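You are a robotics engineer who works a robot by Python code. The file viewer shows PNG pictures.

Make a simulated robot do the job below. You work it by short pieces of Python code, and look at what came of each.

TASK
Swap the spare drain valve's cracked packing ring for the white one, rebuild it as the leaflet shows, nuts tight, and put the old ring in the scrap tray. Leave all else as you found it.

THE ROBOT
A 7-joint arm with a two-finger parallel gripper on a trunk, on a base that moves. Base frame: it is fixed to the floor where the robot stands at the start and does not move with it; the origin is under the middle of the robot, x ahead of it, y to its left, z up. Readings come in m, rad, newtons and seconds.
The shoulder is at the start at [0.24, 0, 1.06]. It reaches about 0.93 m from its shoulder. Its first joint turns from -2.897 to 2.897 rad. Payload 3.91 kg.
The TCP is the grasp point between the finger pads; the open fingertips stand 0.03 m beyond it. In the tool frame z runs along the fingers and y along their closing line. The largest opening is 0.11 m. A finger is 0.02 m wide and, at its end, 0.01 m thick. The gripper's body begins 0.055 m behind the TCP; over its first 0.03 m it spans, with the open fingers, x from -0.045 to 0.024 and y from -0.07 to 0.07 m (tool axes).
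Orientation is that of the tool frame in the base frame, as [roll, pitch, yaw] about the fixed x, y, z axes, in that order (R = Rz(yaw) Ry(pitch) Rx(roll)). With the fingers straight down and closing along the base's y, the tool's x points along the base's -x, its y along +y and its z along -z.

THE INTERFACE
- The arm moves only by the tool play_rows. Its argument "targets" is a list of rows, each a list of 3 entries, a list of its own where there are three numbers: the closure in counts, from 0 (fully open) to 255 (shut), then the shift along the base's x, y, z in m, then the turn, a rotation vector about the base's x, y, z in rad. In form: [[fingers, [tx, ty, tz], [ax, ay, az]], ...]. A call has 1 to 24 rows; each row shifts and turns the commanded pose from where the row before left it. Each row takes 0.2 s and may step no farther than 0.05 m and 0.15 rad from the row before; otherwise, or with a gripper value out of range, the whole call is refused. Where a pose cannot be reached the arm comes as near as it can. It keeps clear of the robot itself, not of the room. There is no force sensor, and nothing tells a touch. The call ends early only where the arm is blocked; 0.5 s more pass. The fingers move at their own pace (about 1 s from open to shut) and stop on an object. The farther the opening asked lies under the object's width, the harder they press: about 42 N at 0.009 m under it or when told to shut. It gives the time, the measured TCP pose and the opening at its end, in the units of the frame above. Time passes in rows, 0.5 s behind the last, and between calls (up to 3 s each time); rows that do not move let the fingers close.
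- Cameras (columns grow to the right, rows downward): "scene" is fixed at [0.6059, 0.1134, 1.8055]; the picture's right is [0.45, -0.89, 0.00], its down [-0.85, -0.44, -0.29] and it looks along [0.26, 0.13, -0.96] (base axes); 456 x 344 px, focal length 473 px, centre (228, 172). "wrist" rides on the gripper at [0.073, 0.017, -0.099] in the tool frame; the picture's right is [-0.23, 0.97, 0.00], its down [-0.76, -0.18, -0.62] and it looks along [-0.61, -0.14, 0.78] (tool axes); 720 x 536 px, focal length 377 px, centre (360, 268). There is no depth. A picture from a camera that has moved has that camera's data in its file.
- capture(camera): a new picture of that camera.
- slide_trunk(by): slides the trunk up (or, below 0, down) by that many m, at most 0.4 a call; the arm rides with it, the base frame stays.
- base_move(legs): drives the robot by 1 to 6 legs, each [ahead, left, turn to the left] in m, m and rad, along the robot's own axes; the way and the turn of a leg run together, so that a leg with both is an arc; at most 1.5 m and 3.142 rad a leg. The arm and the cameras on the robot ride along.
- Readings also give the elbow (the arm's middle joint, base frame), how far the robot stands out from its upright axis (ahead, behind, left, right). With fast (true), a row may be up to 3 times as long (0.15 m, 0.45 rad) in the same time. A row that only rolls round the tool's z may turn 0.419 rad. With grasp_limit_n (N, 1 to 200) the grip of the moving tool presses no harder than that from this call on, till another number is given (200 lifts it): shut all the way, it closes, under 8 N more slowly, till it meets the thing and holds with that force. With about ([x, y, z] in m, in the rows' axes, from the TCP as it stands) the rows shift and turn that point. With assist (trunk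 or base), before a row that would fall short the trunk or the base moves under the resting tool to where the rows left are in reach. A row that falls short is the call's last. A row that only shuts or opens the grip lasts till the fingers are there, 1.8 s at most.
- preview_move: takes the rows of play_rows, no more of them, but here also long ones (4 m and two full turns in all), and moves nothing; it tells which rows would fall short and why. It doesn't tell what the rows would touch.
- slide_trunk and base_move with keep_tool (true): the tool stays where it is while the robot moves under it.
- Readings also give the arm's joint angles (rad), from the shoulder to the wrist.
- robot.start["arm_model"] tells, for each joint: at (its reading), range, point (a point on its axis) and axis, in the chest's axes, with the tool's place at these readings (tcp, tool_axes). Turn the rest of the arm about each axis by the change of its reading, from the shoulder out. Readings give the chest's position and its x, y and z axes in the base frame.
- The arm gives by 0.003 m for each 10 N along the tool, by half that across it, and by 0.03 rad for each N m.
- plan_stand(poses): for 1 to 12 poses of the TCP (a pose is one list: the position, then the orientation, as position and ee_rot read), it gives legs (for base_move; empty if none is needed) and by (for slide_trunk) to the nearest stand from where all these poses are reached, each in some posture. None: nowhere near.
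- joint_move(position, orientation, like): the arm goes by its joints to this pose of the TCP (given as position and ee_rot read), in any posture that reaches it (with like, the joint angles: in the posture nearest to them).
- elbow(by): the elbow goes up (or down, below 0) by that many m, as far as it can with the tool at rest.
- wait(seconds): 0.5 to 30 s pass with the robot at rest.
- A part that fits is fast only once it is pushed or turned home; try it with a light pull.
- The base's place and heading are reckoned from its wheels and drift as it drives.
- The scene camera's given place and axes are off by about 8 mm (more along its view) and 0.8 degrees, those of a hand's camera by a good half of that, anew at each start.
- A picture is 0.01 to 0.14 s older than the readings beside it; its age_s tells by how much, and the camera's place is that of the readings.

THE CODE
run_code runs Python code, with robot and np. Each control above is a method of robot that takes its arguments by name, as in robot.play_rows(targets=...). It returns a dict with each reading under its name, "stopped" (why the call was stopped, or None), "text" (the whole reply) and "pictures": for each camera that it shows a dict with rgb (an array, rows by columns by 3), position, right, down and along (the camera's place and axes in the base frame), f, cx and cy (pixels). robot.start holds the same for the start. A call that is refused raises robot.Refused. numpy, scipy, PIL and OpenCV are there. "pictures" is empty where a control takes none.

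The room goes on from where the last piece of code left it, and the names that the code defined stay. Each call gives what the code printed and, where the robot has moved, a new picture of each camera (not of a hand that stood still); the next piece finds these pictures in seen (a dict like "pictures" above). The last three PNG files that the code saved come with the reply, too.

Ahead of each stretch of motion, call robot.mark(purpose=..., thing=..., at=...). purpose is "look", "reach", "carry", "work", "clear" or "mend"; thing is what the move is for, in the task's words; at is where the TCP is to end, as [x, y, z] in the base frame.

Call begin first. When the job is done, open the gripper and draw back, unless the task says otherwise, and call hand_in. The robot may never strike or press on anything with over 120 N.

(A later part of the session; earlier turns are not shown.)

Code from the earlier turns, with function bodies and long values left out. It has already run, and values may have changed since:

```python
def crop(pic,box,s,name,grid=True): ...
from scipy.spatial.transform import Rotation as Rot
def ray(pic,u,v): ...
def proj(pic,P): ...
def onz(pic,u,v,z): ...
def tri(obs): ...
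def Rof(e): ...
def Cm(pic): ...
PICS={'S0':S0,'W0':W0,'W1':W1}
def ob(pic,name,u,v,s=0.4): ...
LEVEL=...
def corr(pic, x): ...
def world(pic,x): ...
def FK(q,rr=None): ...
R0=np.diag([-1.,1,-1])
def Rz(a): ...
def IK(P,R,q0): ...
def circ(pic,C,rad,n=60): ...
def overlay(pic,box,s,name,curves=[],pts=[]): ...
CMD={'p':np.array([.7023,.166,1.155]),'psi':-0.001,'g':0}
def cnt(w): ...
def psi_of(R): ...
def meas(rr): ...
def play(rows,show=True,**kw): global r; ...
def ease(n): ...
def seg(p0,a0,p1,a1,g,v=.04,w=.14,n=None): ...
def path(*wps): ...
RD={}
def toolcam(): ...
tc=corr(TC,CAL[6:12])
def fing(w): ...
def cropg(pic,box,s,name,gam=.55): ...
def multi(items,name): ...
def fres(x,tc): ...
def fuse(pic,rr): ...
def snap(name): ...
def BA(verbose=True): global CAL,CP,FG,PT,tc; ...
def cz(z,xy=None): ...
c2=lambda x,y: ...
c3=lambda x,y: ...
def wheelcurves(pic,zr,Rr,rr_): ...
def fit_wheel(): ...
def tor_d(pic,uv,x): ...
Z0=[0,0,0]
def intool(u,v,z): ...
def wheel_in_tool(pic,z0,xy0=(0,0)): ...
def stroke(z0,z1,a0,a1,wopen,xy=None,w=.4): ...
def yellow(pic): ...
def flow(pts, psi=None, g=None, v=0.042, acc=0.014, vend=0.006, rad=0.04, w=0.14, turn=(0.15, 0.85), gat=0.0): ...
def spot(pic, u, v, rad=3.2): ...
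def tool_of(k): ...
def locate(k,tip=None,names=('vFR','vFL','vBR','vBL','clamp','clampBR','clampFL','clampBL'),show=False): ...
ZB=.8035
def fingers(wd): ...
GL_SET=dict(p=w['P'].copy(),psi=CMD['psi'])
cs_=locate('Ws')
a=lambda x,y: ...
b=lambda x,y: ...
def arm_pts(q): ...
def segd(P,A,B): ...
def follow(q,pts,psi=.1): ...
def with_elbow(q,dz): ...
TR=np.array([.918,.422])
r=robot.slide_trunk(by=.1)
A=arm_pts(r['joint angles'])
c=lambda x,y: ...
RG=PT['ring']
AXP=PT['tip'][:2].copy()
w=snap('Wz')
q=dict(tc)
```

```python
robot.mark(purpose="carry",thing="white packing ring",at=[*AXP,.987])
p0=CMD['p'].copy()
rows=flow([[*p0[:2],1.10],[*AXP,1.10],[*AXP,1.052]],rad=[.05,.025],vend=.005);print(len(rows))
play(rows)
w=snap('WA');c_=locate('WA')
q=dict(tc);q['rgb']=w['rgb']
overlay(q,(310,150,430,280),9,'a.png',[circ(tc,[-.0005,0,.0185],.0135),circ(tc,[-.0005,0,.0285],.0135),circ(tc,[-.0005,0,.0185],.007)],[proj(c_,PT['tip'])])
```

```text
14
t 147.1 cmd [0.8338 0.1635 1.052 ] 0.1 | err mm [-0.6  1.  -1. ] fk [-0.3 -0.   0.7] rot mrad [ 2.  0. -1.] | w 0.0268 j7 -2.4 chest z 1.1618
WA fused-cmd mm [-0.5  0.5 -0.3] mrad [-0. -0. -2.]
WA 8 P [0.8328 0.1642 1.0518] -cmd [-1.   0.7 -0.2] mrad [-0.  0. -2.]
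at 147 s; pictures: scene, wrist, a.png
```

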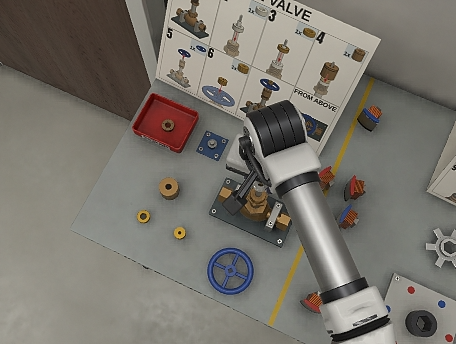

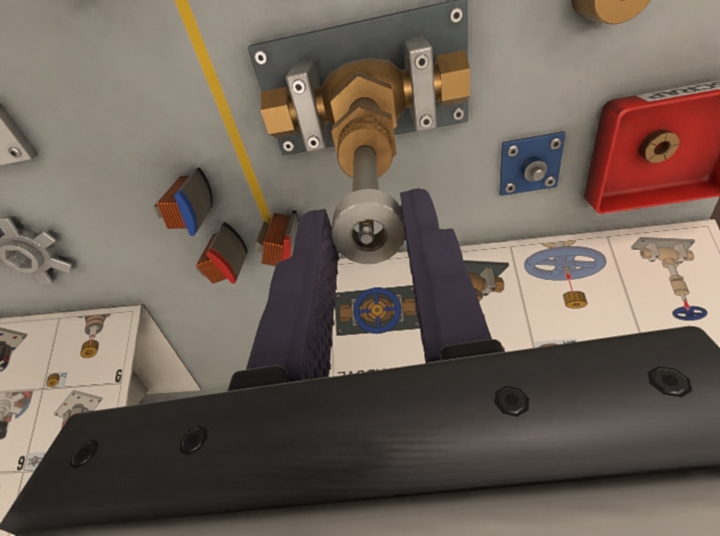

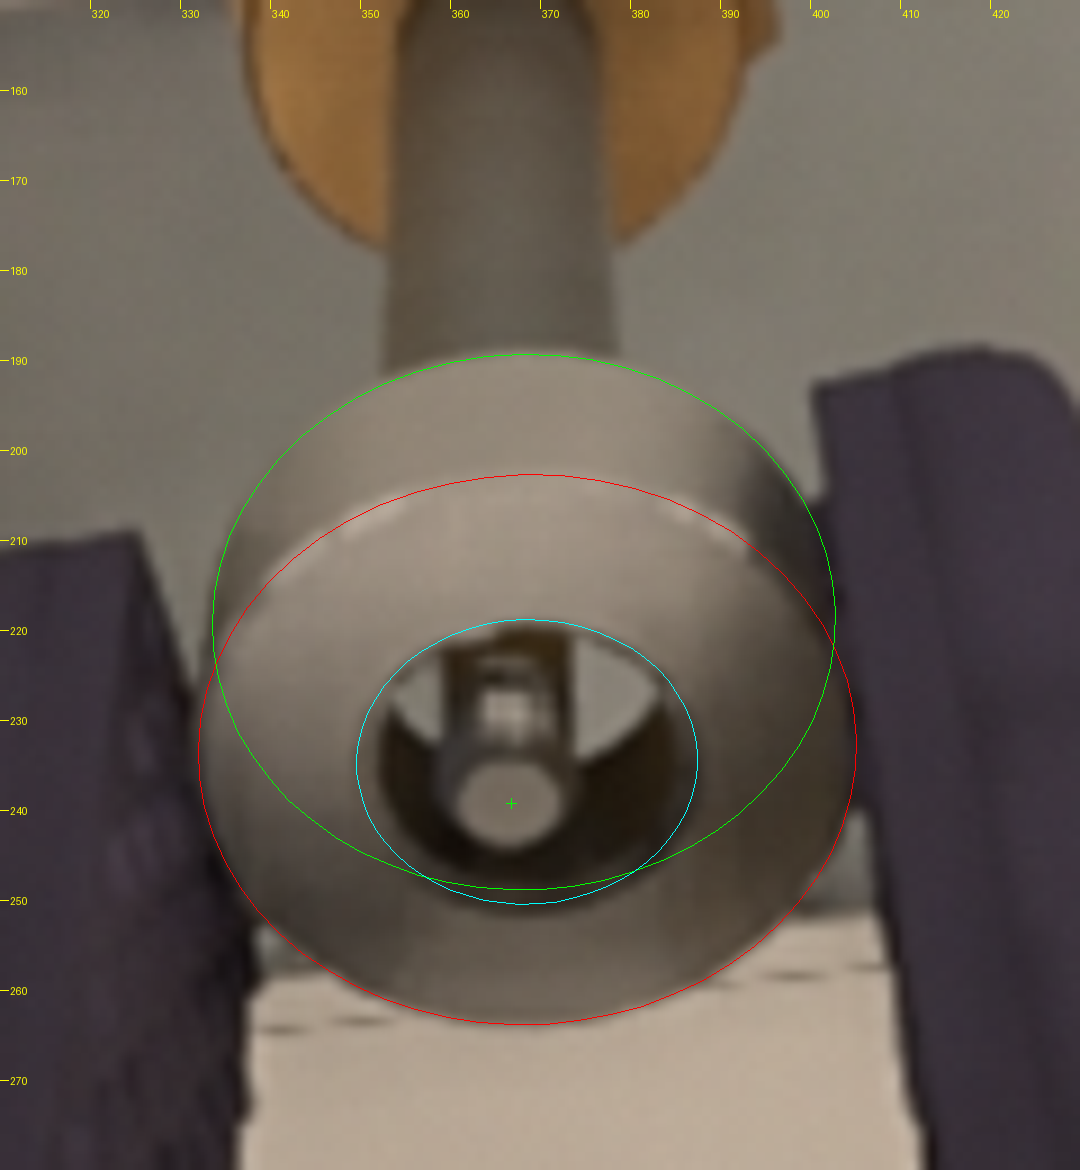

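```python
def centre_shift(c_,part):
    Pp=c_['P']+c_['R']@np.array(part);d=AXP-Pp[:2];print('part at',Pp,'shift mm',np.round(d*1000,2));return np.r_[d,0]
CMD['p']=c_['P'].copy();RH=[-.0005,0,.0285]
d=centre_shift(c_,RH)
play(path(dict(d=d+[0,0,-.003]),dict(d=[0,0,-.019],v=.005)))
w=snap('WB');c_=locate('WB');centre_shift(c_,RH)
q=dict(tc);q['rgb']=w['rgb']
overlay(q,(310,150,430,300),7,'a.png',[circ(tc,[-.0005,0,.0185],.0135),circ(tc,[-.0005,0,.0285],.0135)],[proj(c_,PT['tip'])])
```

```text
part at [0.8333 0.1643 1.0233] shift mm [ 0.49 -0.74]
t 148.8 cmd [0.8333 0.1635 1.0298] 0.1 | err mm [0.8 0.5 1. ] fk [ 0.6 -0.5  1.2] rot mrad [ 2.  0. -1.] | w 0.0268 j7 -2.395 chest z 1.1619
WB fused-cmd mm [ 0.4 -0.3  0.9] mrad [ 0.  1. -2.]
WB 8 P [0.8333 0.1633 1.0307] -cmd [ 0.  -0.2  0.9] mrad [ 0.  2. -3.]
part at [0.8338 0.1634 1.0022] shift mm [0.02 0.17]
at 149 s; pictures: scene, wrist, a.png
```

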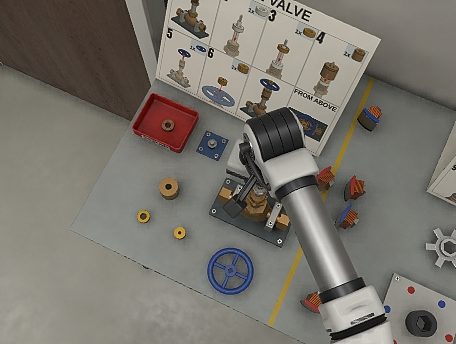

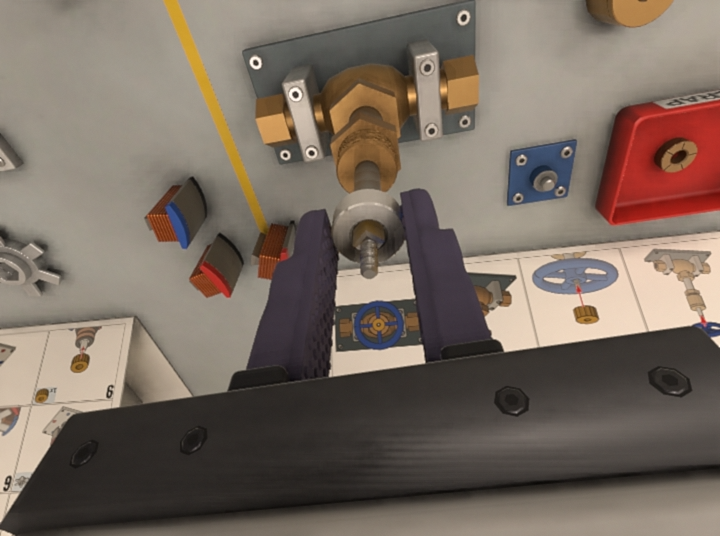

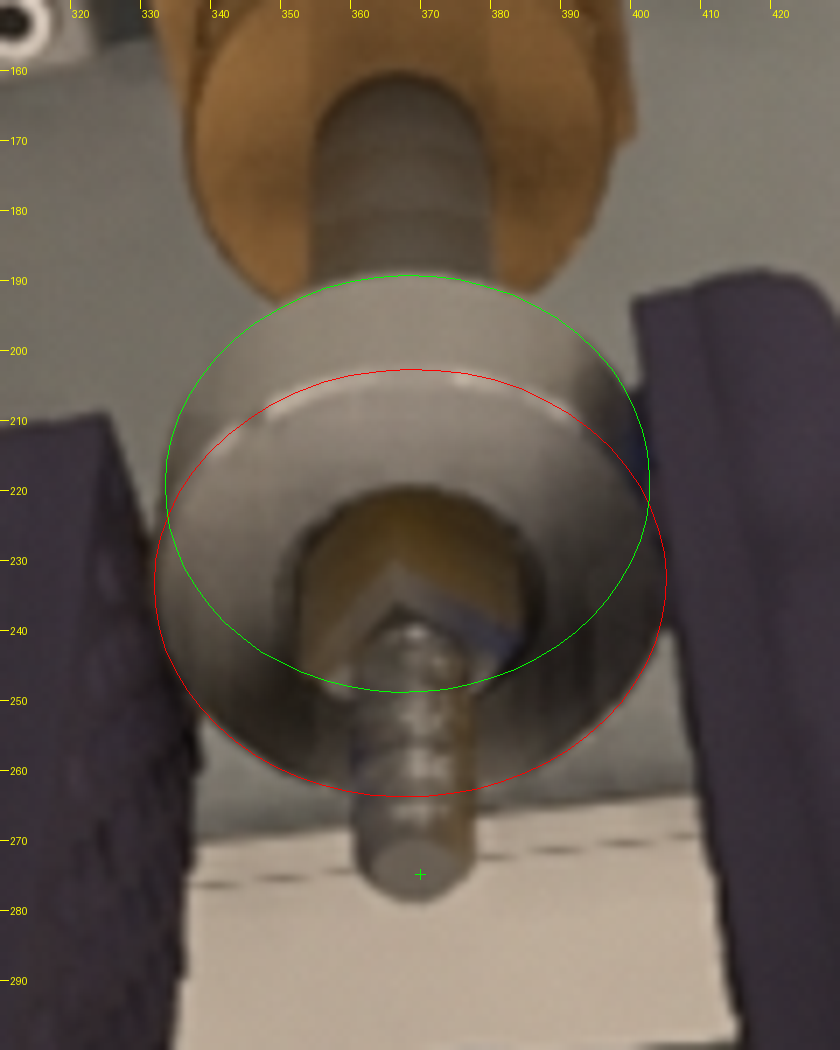

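```python
CMD['p']=c_['P'].copy()
play(flow([[*CMD['p'][:2],.9845]],v=.01,acc=.003,vend=.002))
w=snap('WC');c_=locate('WC');centre_shift(c_,RH)
overlay(c_,(310,150,430,300),7,'a.png',[circ(c_,cz(.968),.0135),circ(c_,cz(.958),.0135)])
```

```text
t 150.4 cmd [0.8333 0.1633 0.9845] 0.1 | err mm [-0.1 -0.3  2.7] fk [0.7 0.  3.2] rot mrad [ 2. -2. -1.] | w 0.0268 j7 -2.381 chest z 1.1621
WC fused-cmd mm [-0.1  0.   3.3] mrad [ 1. -2. -2.]
WC 8 P [0.8331 0.1631 0.987 ] -cmd [-0.3 -0.2  2.5] mrad [ 0. -2. -3.]
part at [0.8336 0.1631 0.9585] shift mm [0.18 0.39]
at 150 s; pictures: scene, wrist, a.png
```

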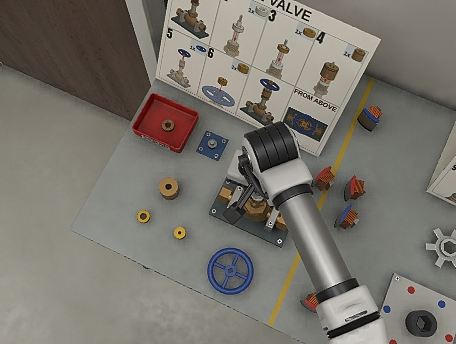

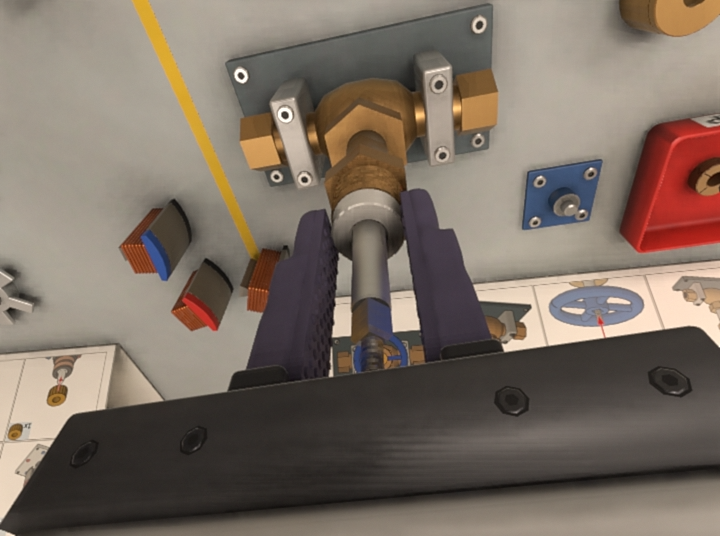

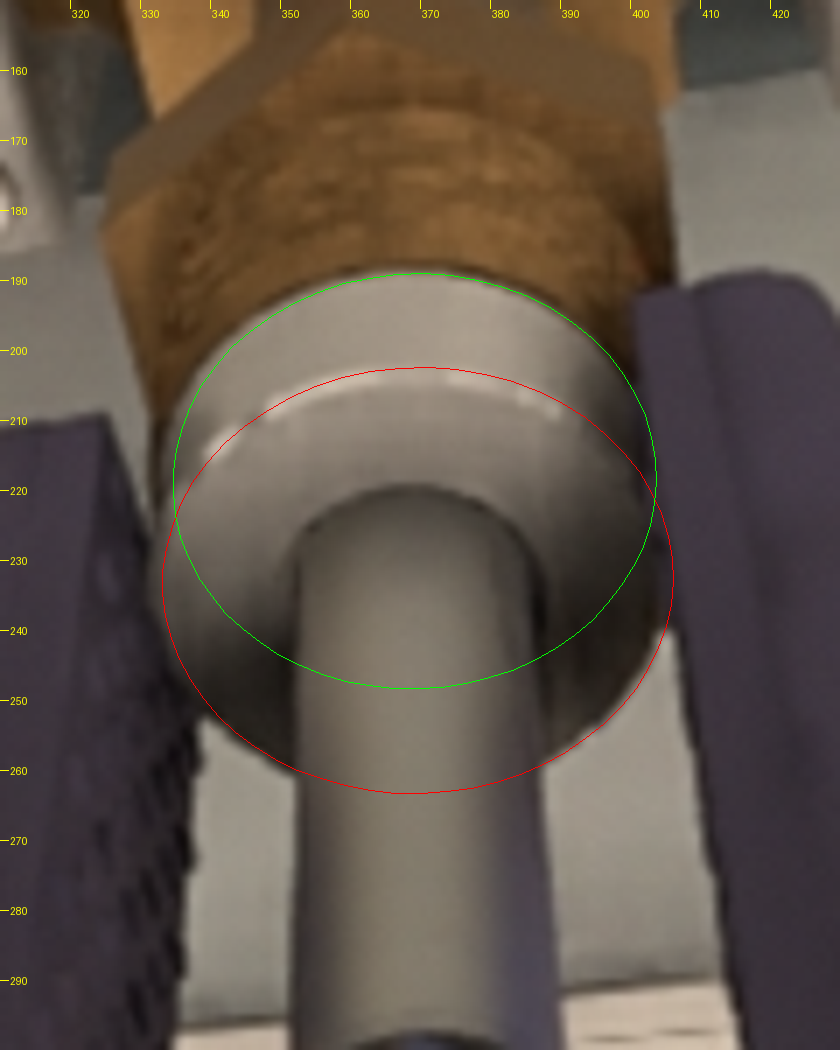

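```python
robot.mark(purpose="clear",thing="white packing ring",at=[*AXP,1.09])
play([[cnt(.042),Z0,Z0]],show=False)
w=snap('WD');CMD['p']=locate('WD')['P'].copy()
G=GL_SET['p'];robot.mark(purpose="reach",thing="gland",at=[G[0],G[1],.832])
rows=flow([[*AXP,1.10],[G[0],G[1],1.085],[G[0],G[1],.833]],rad=[.025,.05],vend=.005);print(len(rows))
play(rows)
w=snap('WE');print(r['elbow'])
q=dict(tc);q['rgb']=w['rgb'];zt=w['P'][2]-ZB
overlay(q,(300,170,440,280),8,'a.png',[circ(tc,[0,0,zt-.0085],.0135),circ(tc,[0,0,zt],.0135),circ(tc,[0,0,zt-.0085],.007)])
```

```text
WD fused-cmd mm [-0.3 -0.6  0.4] mrad [ 0. -2. -2.]
WD 8 P [0.833  0.1631 0.9839] -cmd [-0.3 -0.2 -0.6] mrad [ 0. -3. -3.]
17
t 155.1 cmd [0.7153 0.3658 0.833 ] 0.1 | err mm [ 0.9  0.6 -0.7] fk [ 0.4  0.3 -0.5] rot mrad [ 2. -2. -1.] | w 0.0415 j7 -1.621 chest z 1.1623
WE fused-cmd mm [-0.   0.2 -0.7] mrad [ 1. -1. -2.]
[0.6954, 0.0292, 1.165]
at 155 s; pictures: scene, wrist, a.png
```

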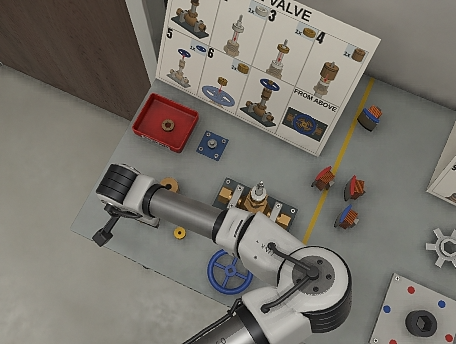

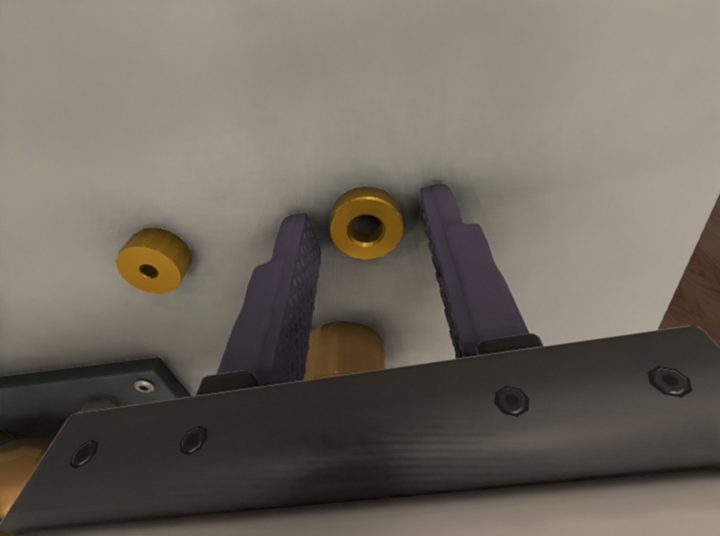

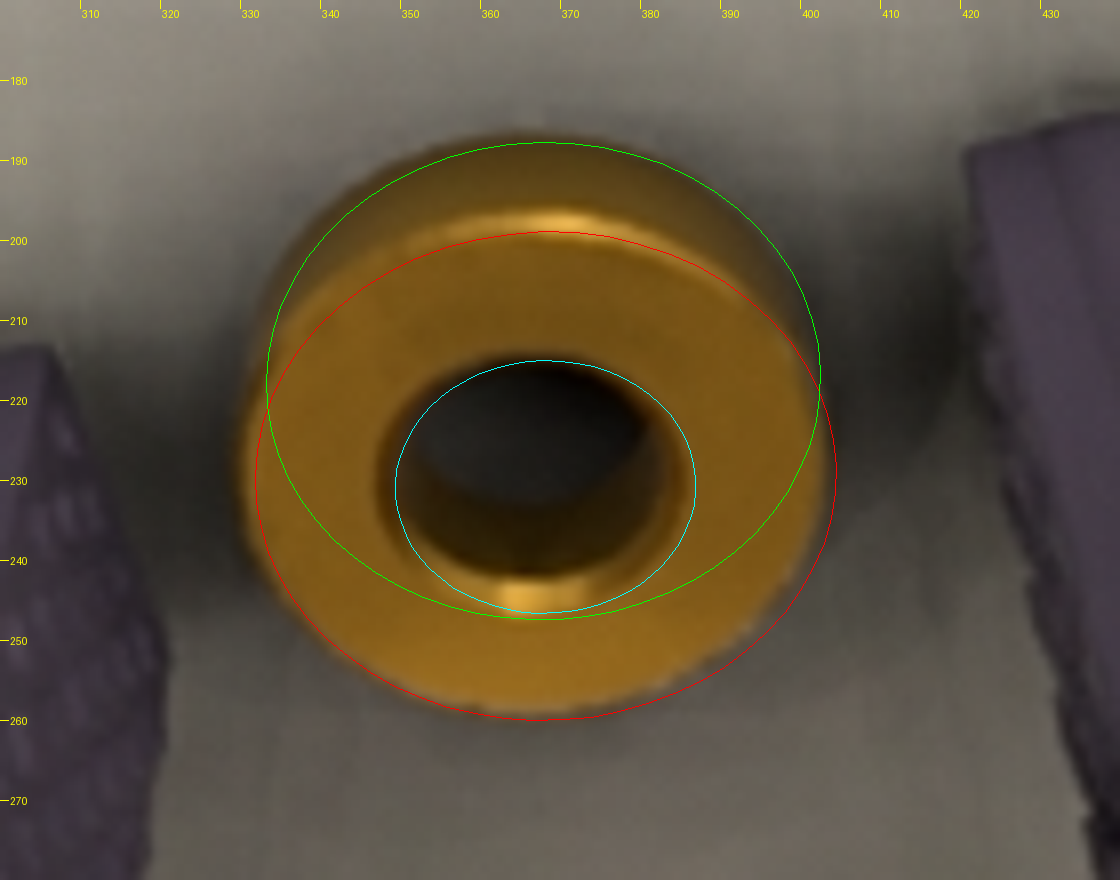

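```python
CMD['p']=w['P'].copy()
play(path(dict(d=[-.0002,-.0005,-.001]))+[[255,Z0,Z0]],grasp_limit_n=20)
w=snap('WF')
robot.mark(purpose="carry",thing="gland",at=[*AXP,.996])
p0=CMD['p'].copy()
assert .024<r['grip_width']<.029
rows=flow([[*p0[:2],1.10],[*AXP,1.10],[*AXP,1.052]],rad=[.05,.025],vend=.005);print(len(rows))
play(rows)
w=snap('WG');c_=locate('WG')
q=dict(tc);q['rgb']=w['rgb']
overlay(q,(310,150,430,280),9,'a.png',[circ(tc,[0,0,.0195],.0135),circ(tc,[0,0,.028],.0135),circ(tc,[0,0,.0195],.007)],[proj(c_,PT['tip'])])
```

```text
t 157.3 cmd [0.7151 0.3655 0.8313] 0.1 | err mm [1.4 0.4 0.7] fk [ 1.6 -0.4  0.7] rot mrad [ 2. -4. -1.] | w 0.0264 j7 -1.621 chest z 1.1623
WF fused-cmd mm [1.  0.1 0.6] mrad [ 0. -2. -3.]
16
t 161.0 cmd [0.8338 0.1635 1.052 ] 0.1 | err mm [ 1.1  0.4 -0.5] fk [ 0.6 -0.9  1.8] rot mrad [ 2. -4. -1.] | w 0.0264 j7 -2.388 chest z 1.1636
WG fused-cmd mm [ 0.4 -0.1  0. ] mrad [-0. -3. -1.]
WG 8 P [0.8344 0.1635 1.0521] -cmd [0.5 0.  0.1] mrad [ 0. -3. -2.]
at 161 s; pictures: scene, wrist, a.png
```

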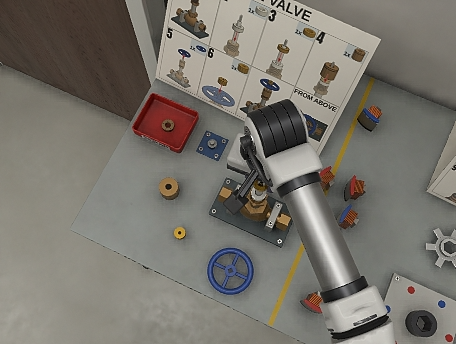

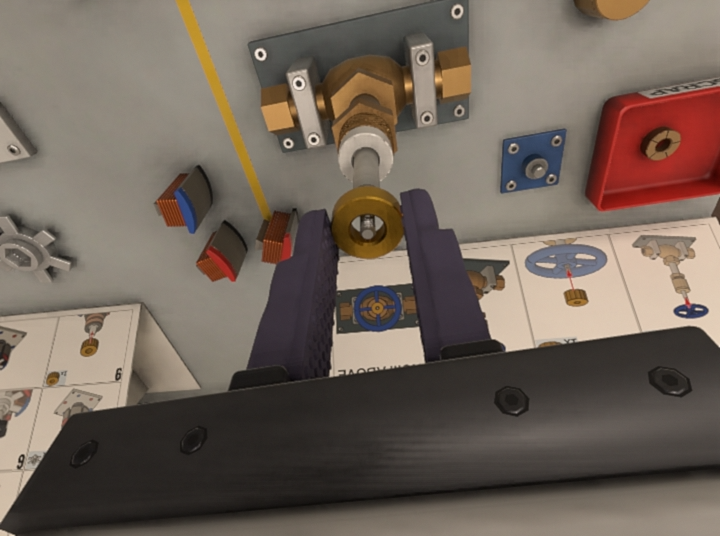

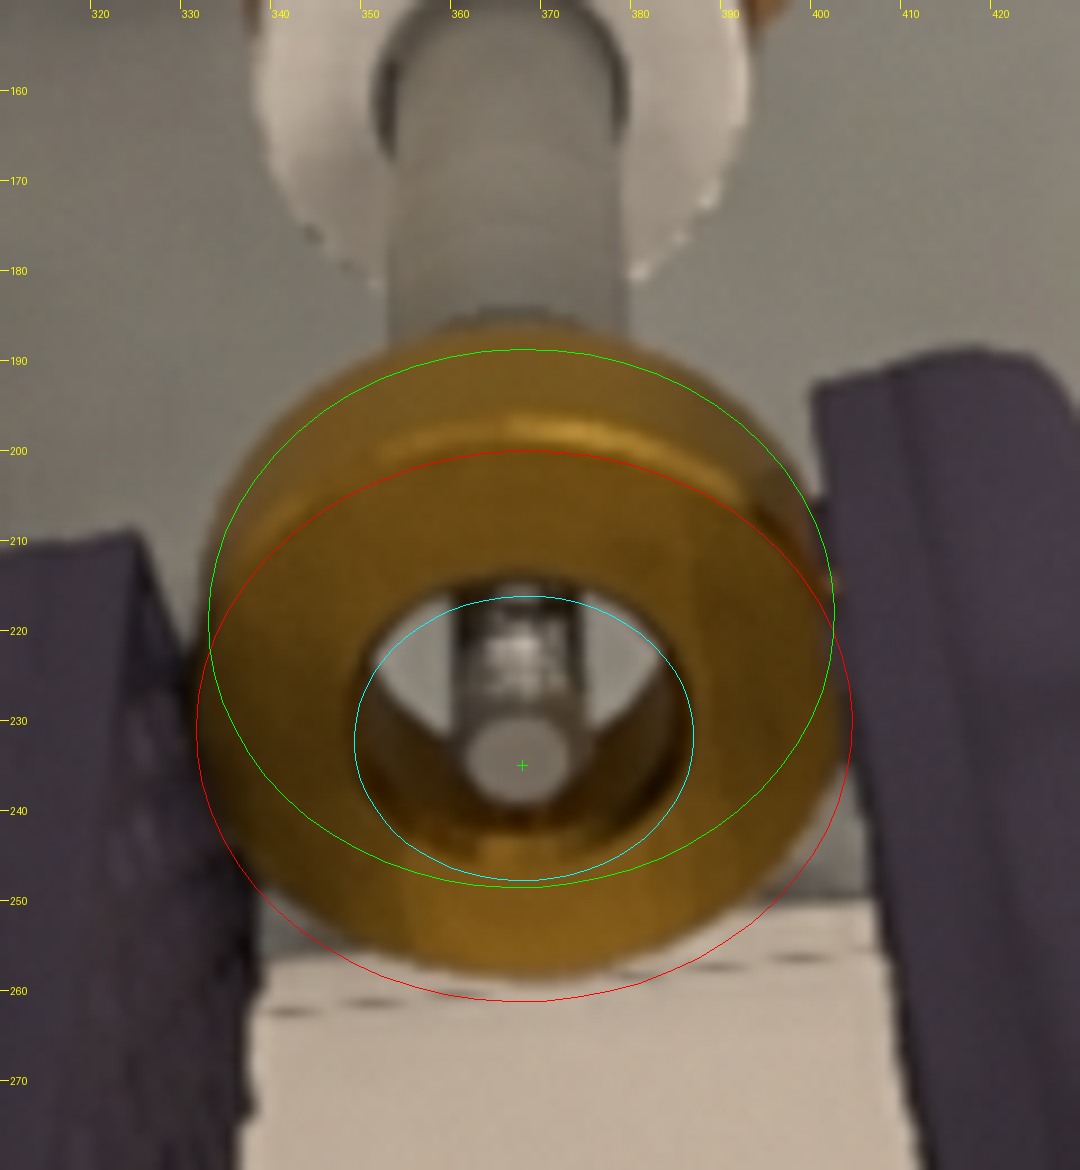

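```python
CMD['p']=c_['P'].copy();RH=[.0005,-.0002,.029]
d=centre_shift(c_,RH)
play(path(dict(d=d+[0,0,-.022],v=.005)))
w=snap('WH');c_=locate('WH');centre_shift(c_,RH)
crop(w,(310,150,430,300),6,'b.png')
lagz=c_['P'][2]-CMD['p'][2]
```

```text
part at [0.834  0.1633 1.0231] shift mm [-0.15  0.23]
t 162.6 cmd [0.8342 0.1638 1.0301] 0.1 | err mm [1.2 0.1 1.4] fk [ 0.7 -1.6  2.2] rot mrad [ 2. -2. -1.] | w 0.0264 j7 -2.382 chest z 1.1636
WH fused-cmd mm [ 0.6 -0.8  1.3] mrad [ 2. -1. -3.]
WH 8 P [0.8347 0.1632 1.0311] -cmd [ 0.5 -0.6  0.9] mrad [ 1. -1. -3.]
part at [0.8343 0.163  1.0021] shift mm [-0.44  0.54]
at 163 s; pictures: scene, wrist, b.png
```

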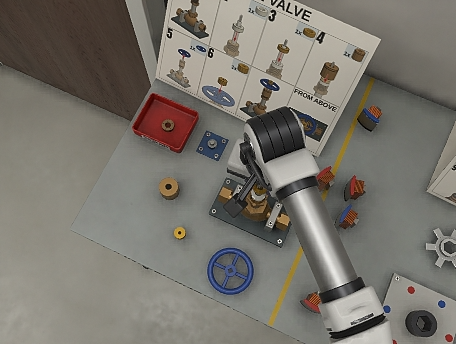

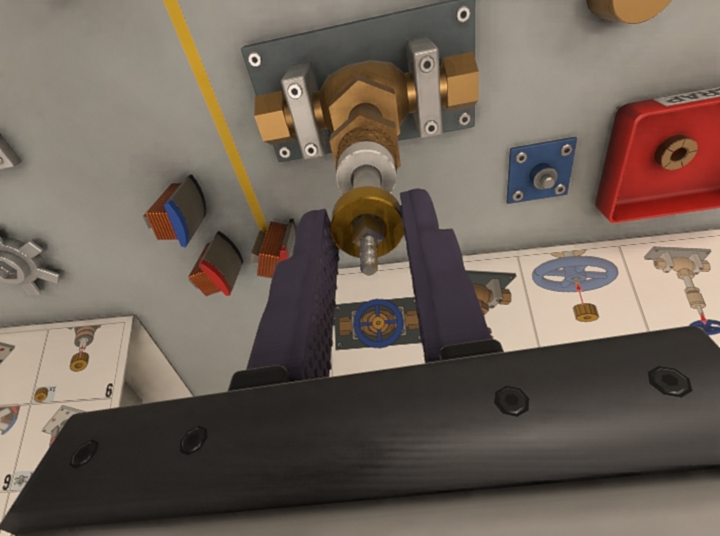

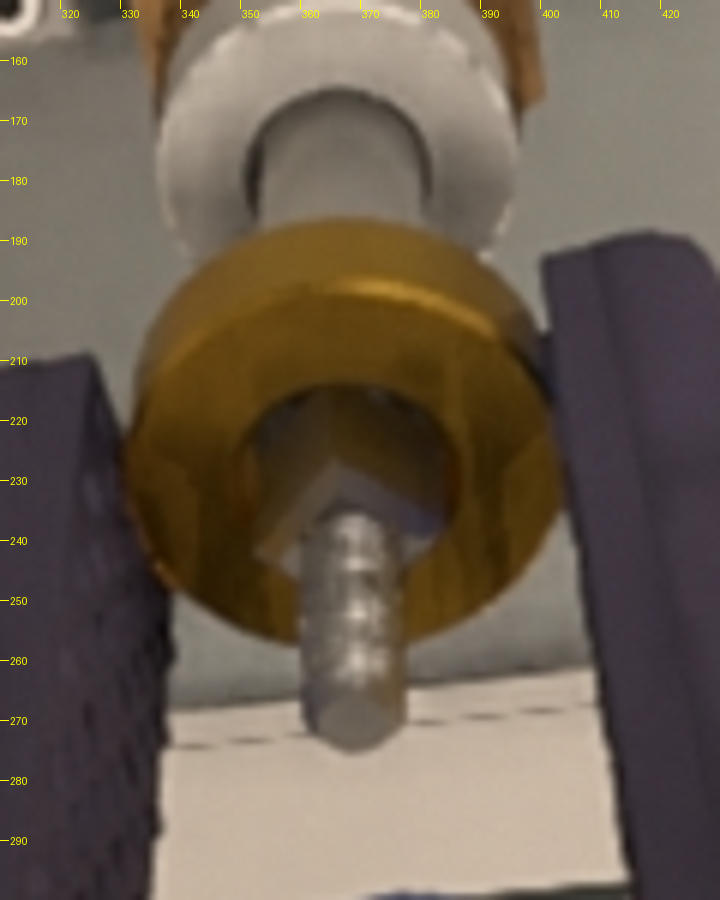

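```python
CMD['p']=c_['P'].copy()
play(flow([[CMD['p'][0]-.0003,CMD['p'][1]+.0004,.995]],v=.01,acc=.003,vend=.002))
w=snap('WI');c_=locate('WI');centre_shift(c_,RH)
overlay(c_,(310,150,430,300),7,'a.png',[circ(c_,cz(.9765),.0135),circ(c_,cz(.968),.0135),circ(c_,cz(.958),.0135)])
```

```text
t 163.9 cmd [0.8344 0.1636 0.995 ] 0.1 | err mm [0.5 0.3 2.4] fk [-0.2 -0.8  3.7] rot mrad [-1. -5. -3.] | w 0.0264 j7 -2.374 chest z 1.1638
WI fused-cmd mm [-0.2 -0.1  2.7] mrad [-1. -4. -2.]
WI 8 P [0.8341 0.164  0.9974] -cmd [-0.3  0.4  2.4] mrad [-1. -4. -2.]
part at [0.8338 0.1637 0.9684] shift mm [ 0.06 -0.2 ]
at 164 s; pictures: scene, wrist, a.png
```

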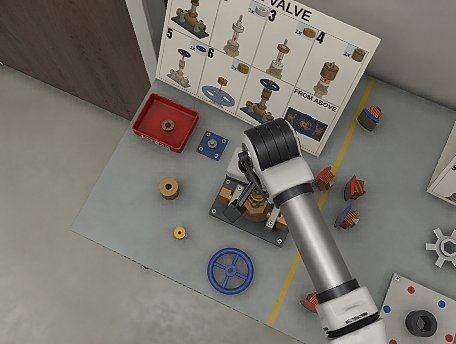

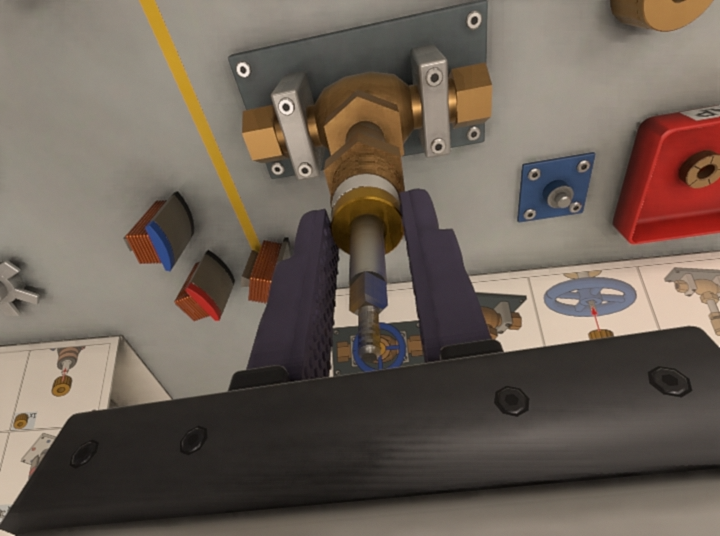

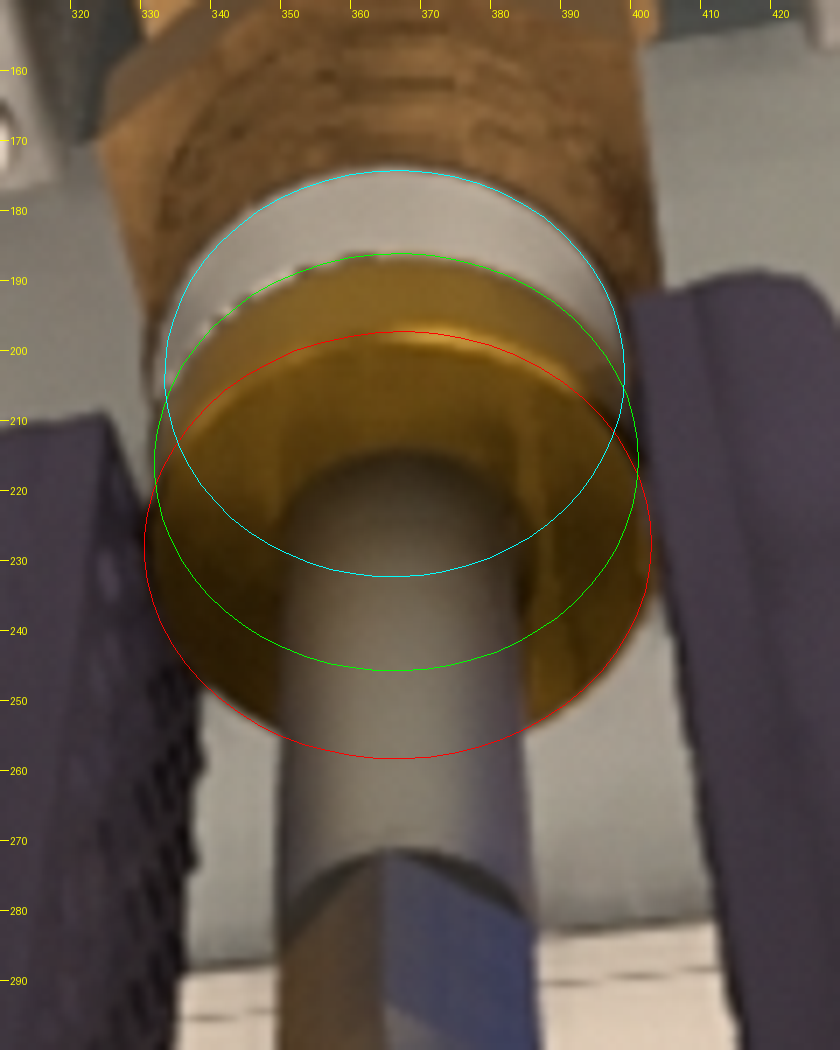

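```python
robot.mark(purpose="clear",thing="gland",at=[*AXP,1.09])
play([[cnt(.058),Z0,Z0]],show=False)
w=snap('WJ');CMD['p']=locate('WJ')['P'].copy()
PN=np.array([.7915,.3454]);robot.mark(purpose="reach",thing="packing nut",at=[*PN,.8475])
rows=flow([[*AXP,1.10],[*PN,1.085],[*PN,.848]],psi=.6,rad=[.025,.05],vend=.005);print(len(rows))
play(rows)
w=snap('WK');print(r['elbow'])
q=dict(tc);q['rgb']=w['rgb'];zt=w['P'][2]-.803
overlay(q,(290,140,450,310),6,'a.png',[circ(tc,[0,0,zt-.036],.0203),circ(tc,[0,0,zt],.0205),circ(tc,[0,0,zt-.036],.0065)])
```

```text
WJ fused-cmd mm [-0.8 -0.5 -1. ] mrad [-0. -5. -3.]
WJ 8 P [0.8336 0.1639 0.994 ] -cmd [-0.8  0.3 -1. ] mrad [-0. -5. -3.]
16
t 168.6 cmd [0.7915 0.3454 0.848 ] 0.6 | err mm [1.7 1.3 0.1] fk [ 1.3 -0.4  1.6] rot mrad [-2.  1. -1.] | w 0.0575 j7 -2.381 chest z 1.1636
WK fused-cmd mm [0.8 0.3 0.7] mrad [-3.  1. -2.]
[0.6806, 0.0135, 1.1429]
at 169 s; pictures: scene, wrist, a.png
```

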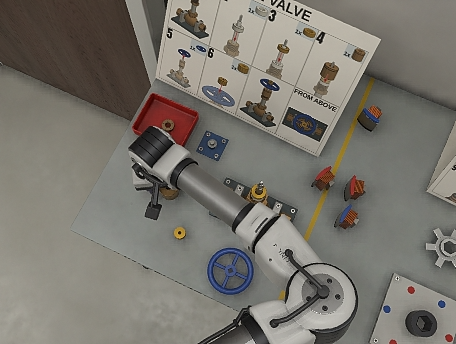

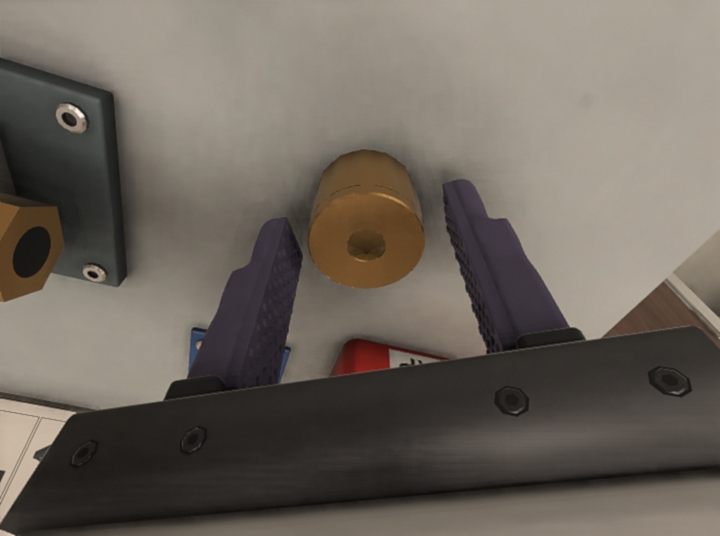

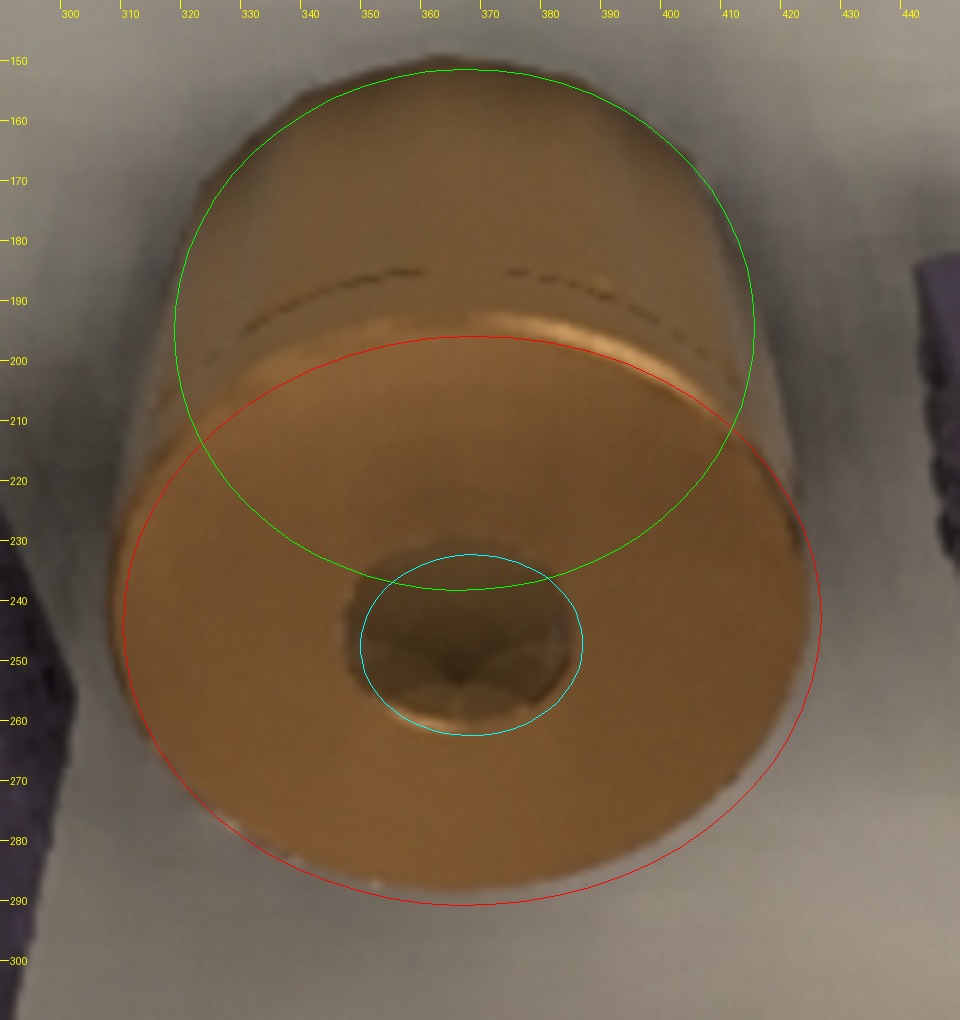

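```python
h=intool(366.2,245.3,zt-.036);print(h);CMD['p']=w['P'].copy()
d=w['R']@np.r_[h[:2],0]
play(path(dict(d=d+[0,0,-.001]))+[[255,Z0,Z0]],grasp_limit_n=200)
w=snap('WL');zpick=w['P'][2]
assert .038<r['grip_width']<.043
robot.mark(purpose="carry",thing="packing nut",at=[*AXP,.998])
p0=CMD['p'].copy()
rows=flow([[*p0[:2],1.12],[*AXP,1.12],[*AXP,1.04]],rad=[.05,.025],vend=.005);print(len(rows))
play(rows)
w=snap('WM');c_=locate('WM')
q=dict(tc);q['rgb']=w['rgb'];zt=zpick-.803;print(zt)
overlay(q,(290,130,450,310),6,'a.png',[circ(tc,[0,0,zt-.036],.0203),circ(tc,[0,0,zt],.0205),circ(tc,[0,0,zt-.036],.0065)],[proj(c_,PT['tip'])])
```

```text
[ 0.0013 -0.0006  0.0097]
t 169.8 cmd [0.7915 0.3445 0.8477] 0.6 | err mm [0.1 1.2 0.1] fk [-0.1 -0.9  0.7] rot mrad [-2.  1. -1.] | w 0.0414 j7 -2.381 chest z 1.1636
WL fused-cmd mm [-0.4 -0.1  0.1] mrad [-4.  1. -1.]
16
t 173.4 cmd [0.8338 0.1635 1.04  ] 0.6 | err mm [-0.8  0.6 -0.8] fk [ 0.  -0.8 -1.4] rot mrad [-0. -0. -1.] | w 0.0414 j7 -2.876 chest z 1.1568
WM fused-cmd mm [-1.  -0.  -0.9] mrad [-1. -1. -1.]
WM 7 P [0.8329 0.1632 1.0389] -cmd [-1.  -0.4 -1.1] mrad [-1. -1. -1.]
0.0448439172418017
at 173 s; pictures: scene, wrist, a.png
```

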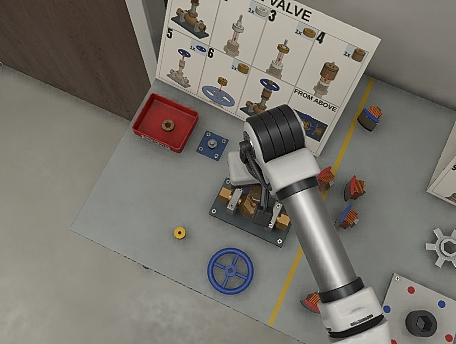

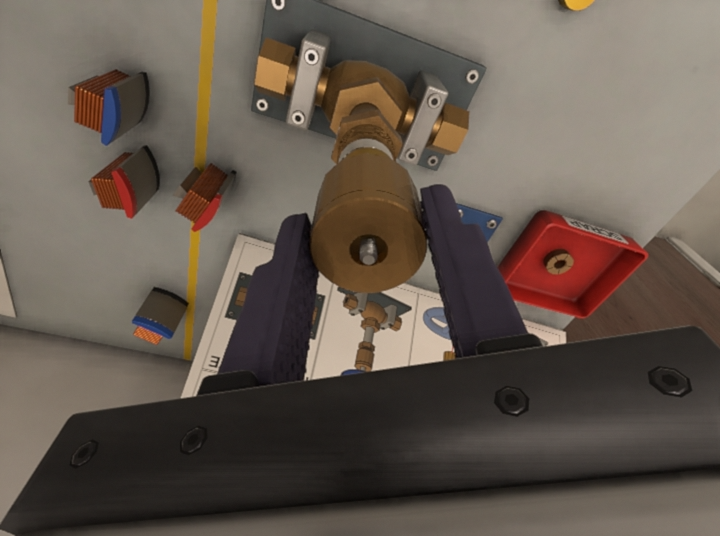

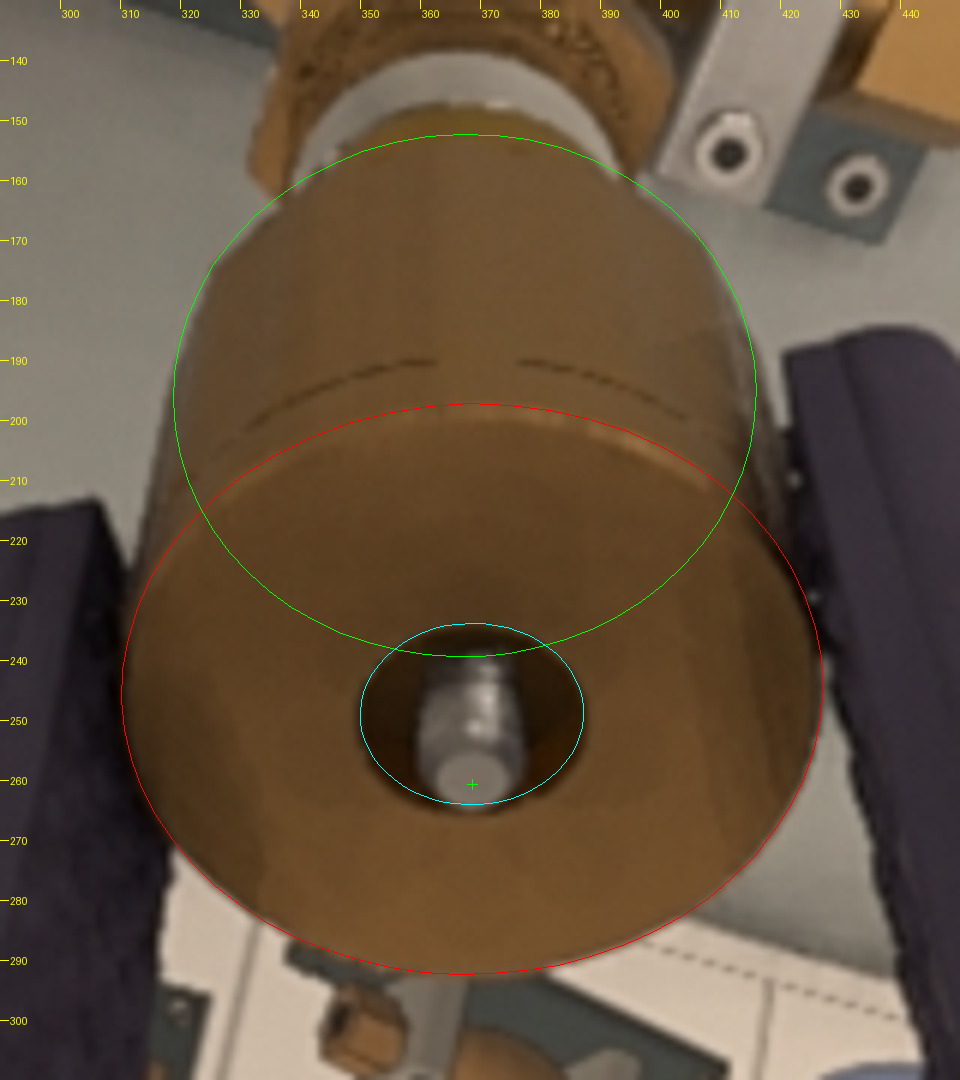

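```python
CMD['p']=c_['P'].copy();RH=[-.0003,0,.0088]
d=centre_shift(c_,RH)
play(path(dict(d=d+[0,0,-.003]),dict(d=[0,0,-.027],v=.005)))
w=snap('WN');c_=locate('WN');centre_shift(c_,RH)
crop(w,(290,130,450,340),5,'a.png')
```

```text
part at [0.8331 0.1633 1.0301] shift mm [0.71 0.19]
t 175.4 cmd [0.8336 0.1634 1.0089] 0.6 | err mm [0.5 0.  0.9] fk [ 1.1 -0.3 -0.1] rot mrad [-0. -0. -1.] | w 0.0414 j7 -2.873 chest z 1.1568
WN fused-cmd mm [ 0.8 -0.3  0.2] mrad [-1.  1. -1.]
WN 7 P [0.8343 0.1634 1.0093] -cmd [0.7 0.  0.4] mrad [-1.  1. -1.]
part at [0.8345 0.1636 1.0005] shift mm [-0.69 -0.05]
at 175 s; pictures: scene, wrist, a.png
```

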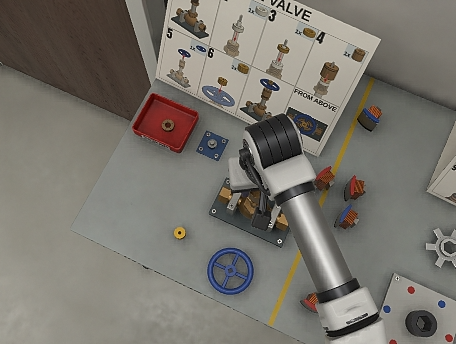

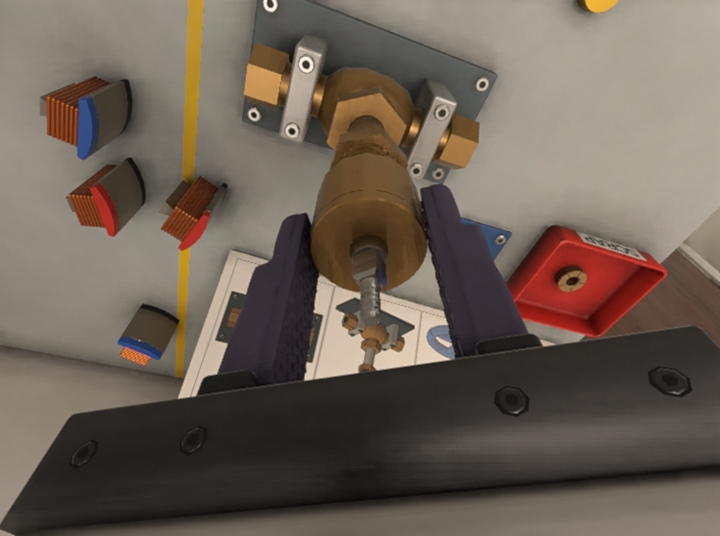

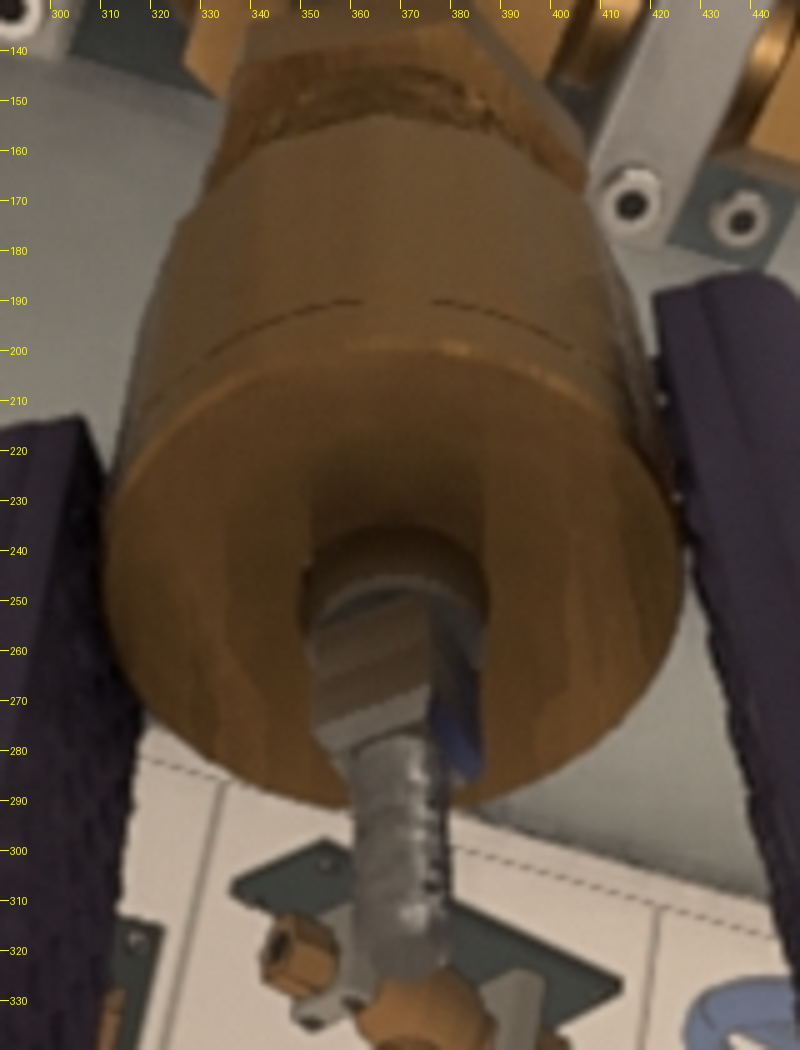

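```python
CMD['p']=c_['P'].copy()
play(path(dict(p=[.8337,.1634,.9955],v=.004)))
w=snap('WO');c_=locate('WO');centre_shift(c_,RH)
def nuttop(c_,ve):
    a=np.arctan2(c_['position'][1]-AXP[1],c_['position'][0]-AXP[0]);e=AXP+.0195*np.array([np.cos(a),np.sin(a)])
    zs=np.linspace(.97,1.0,601);return zs[np.argmin([abs(proj(c_,[*e,z])[1]-ve) for z in zs])]
multi([(PICS[k],(320,130,420,380),4) for k in('Wp2','WO')],'a.png')
```

```text
t 176.9 cmd [0.8337 0.1634 0.9955] 0.6 | err mm [1.1 0.6 5.4] fk [-0.7  0.4  3.6] rot mrad [-1. -1. -0.] | w 0.0414 j7 -2.873 chest z 1.1572
WO fused-cmd mm [0.  0.4 4. ] mrad [-2.  1.  0.]
WO 7 P [0.8336 0.1635 0.9997] -cmd [-0.1  0.1  4.2] mrad [-2.  1. -0.]
part at [0.8338 0.1636 0.9909] shift mm [ 0.01 -0.09]
at 177 s; pictures: scene, wrist, a.png
```

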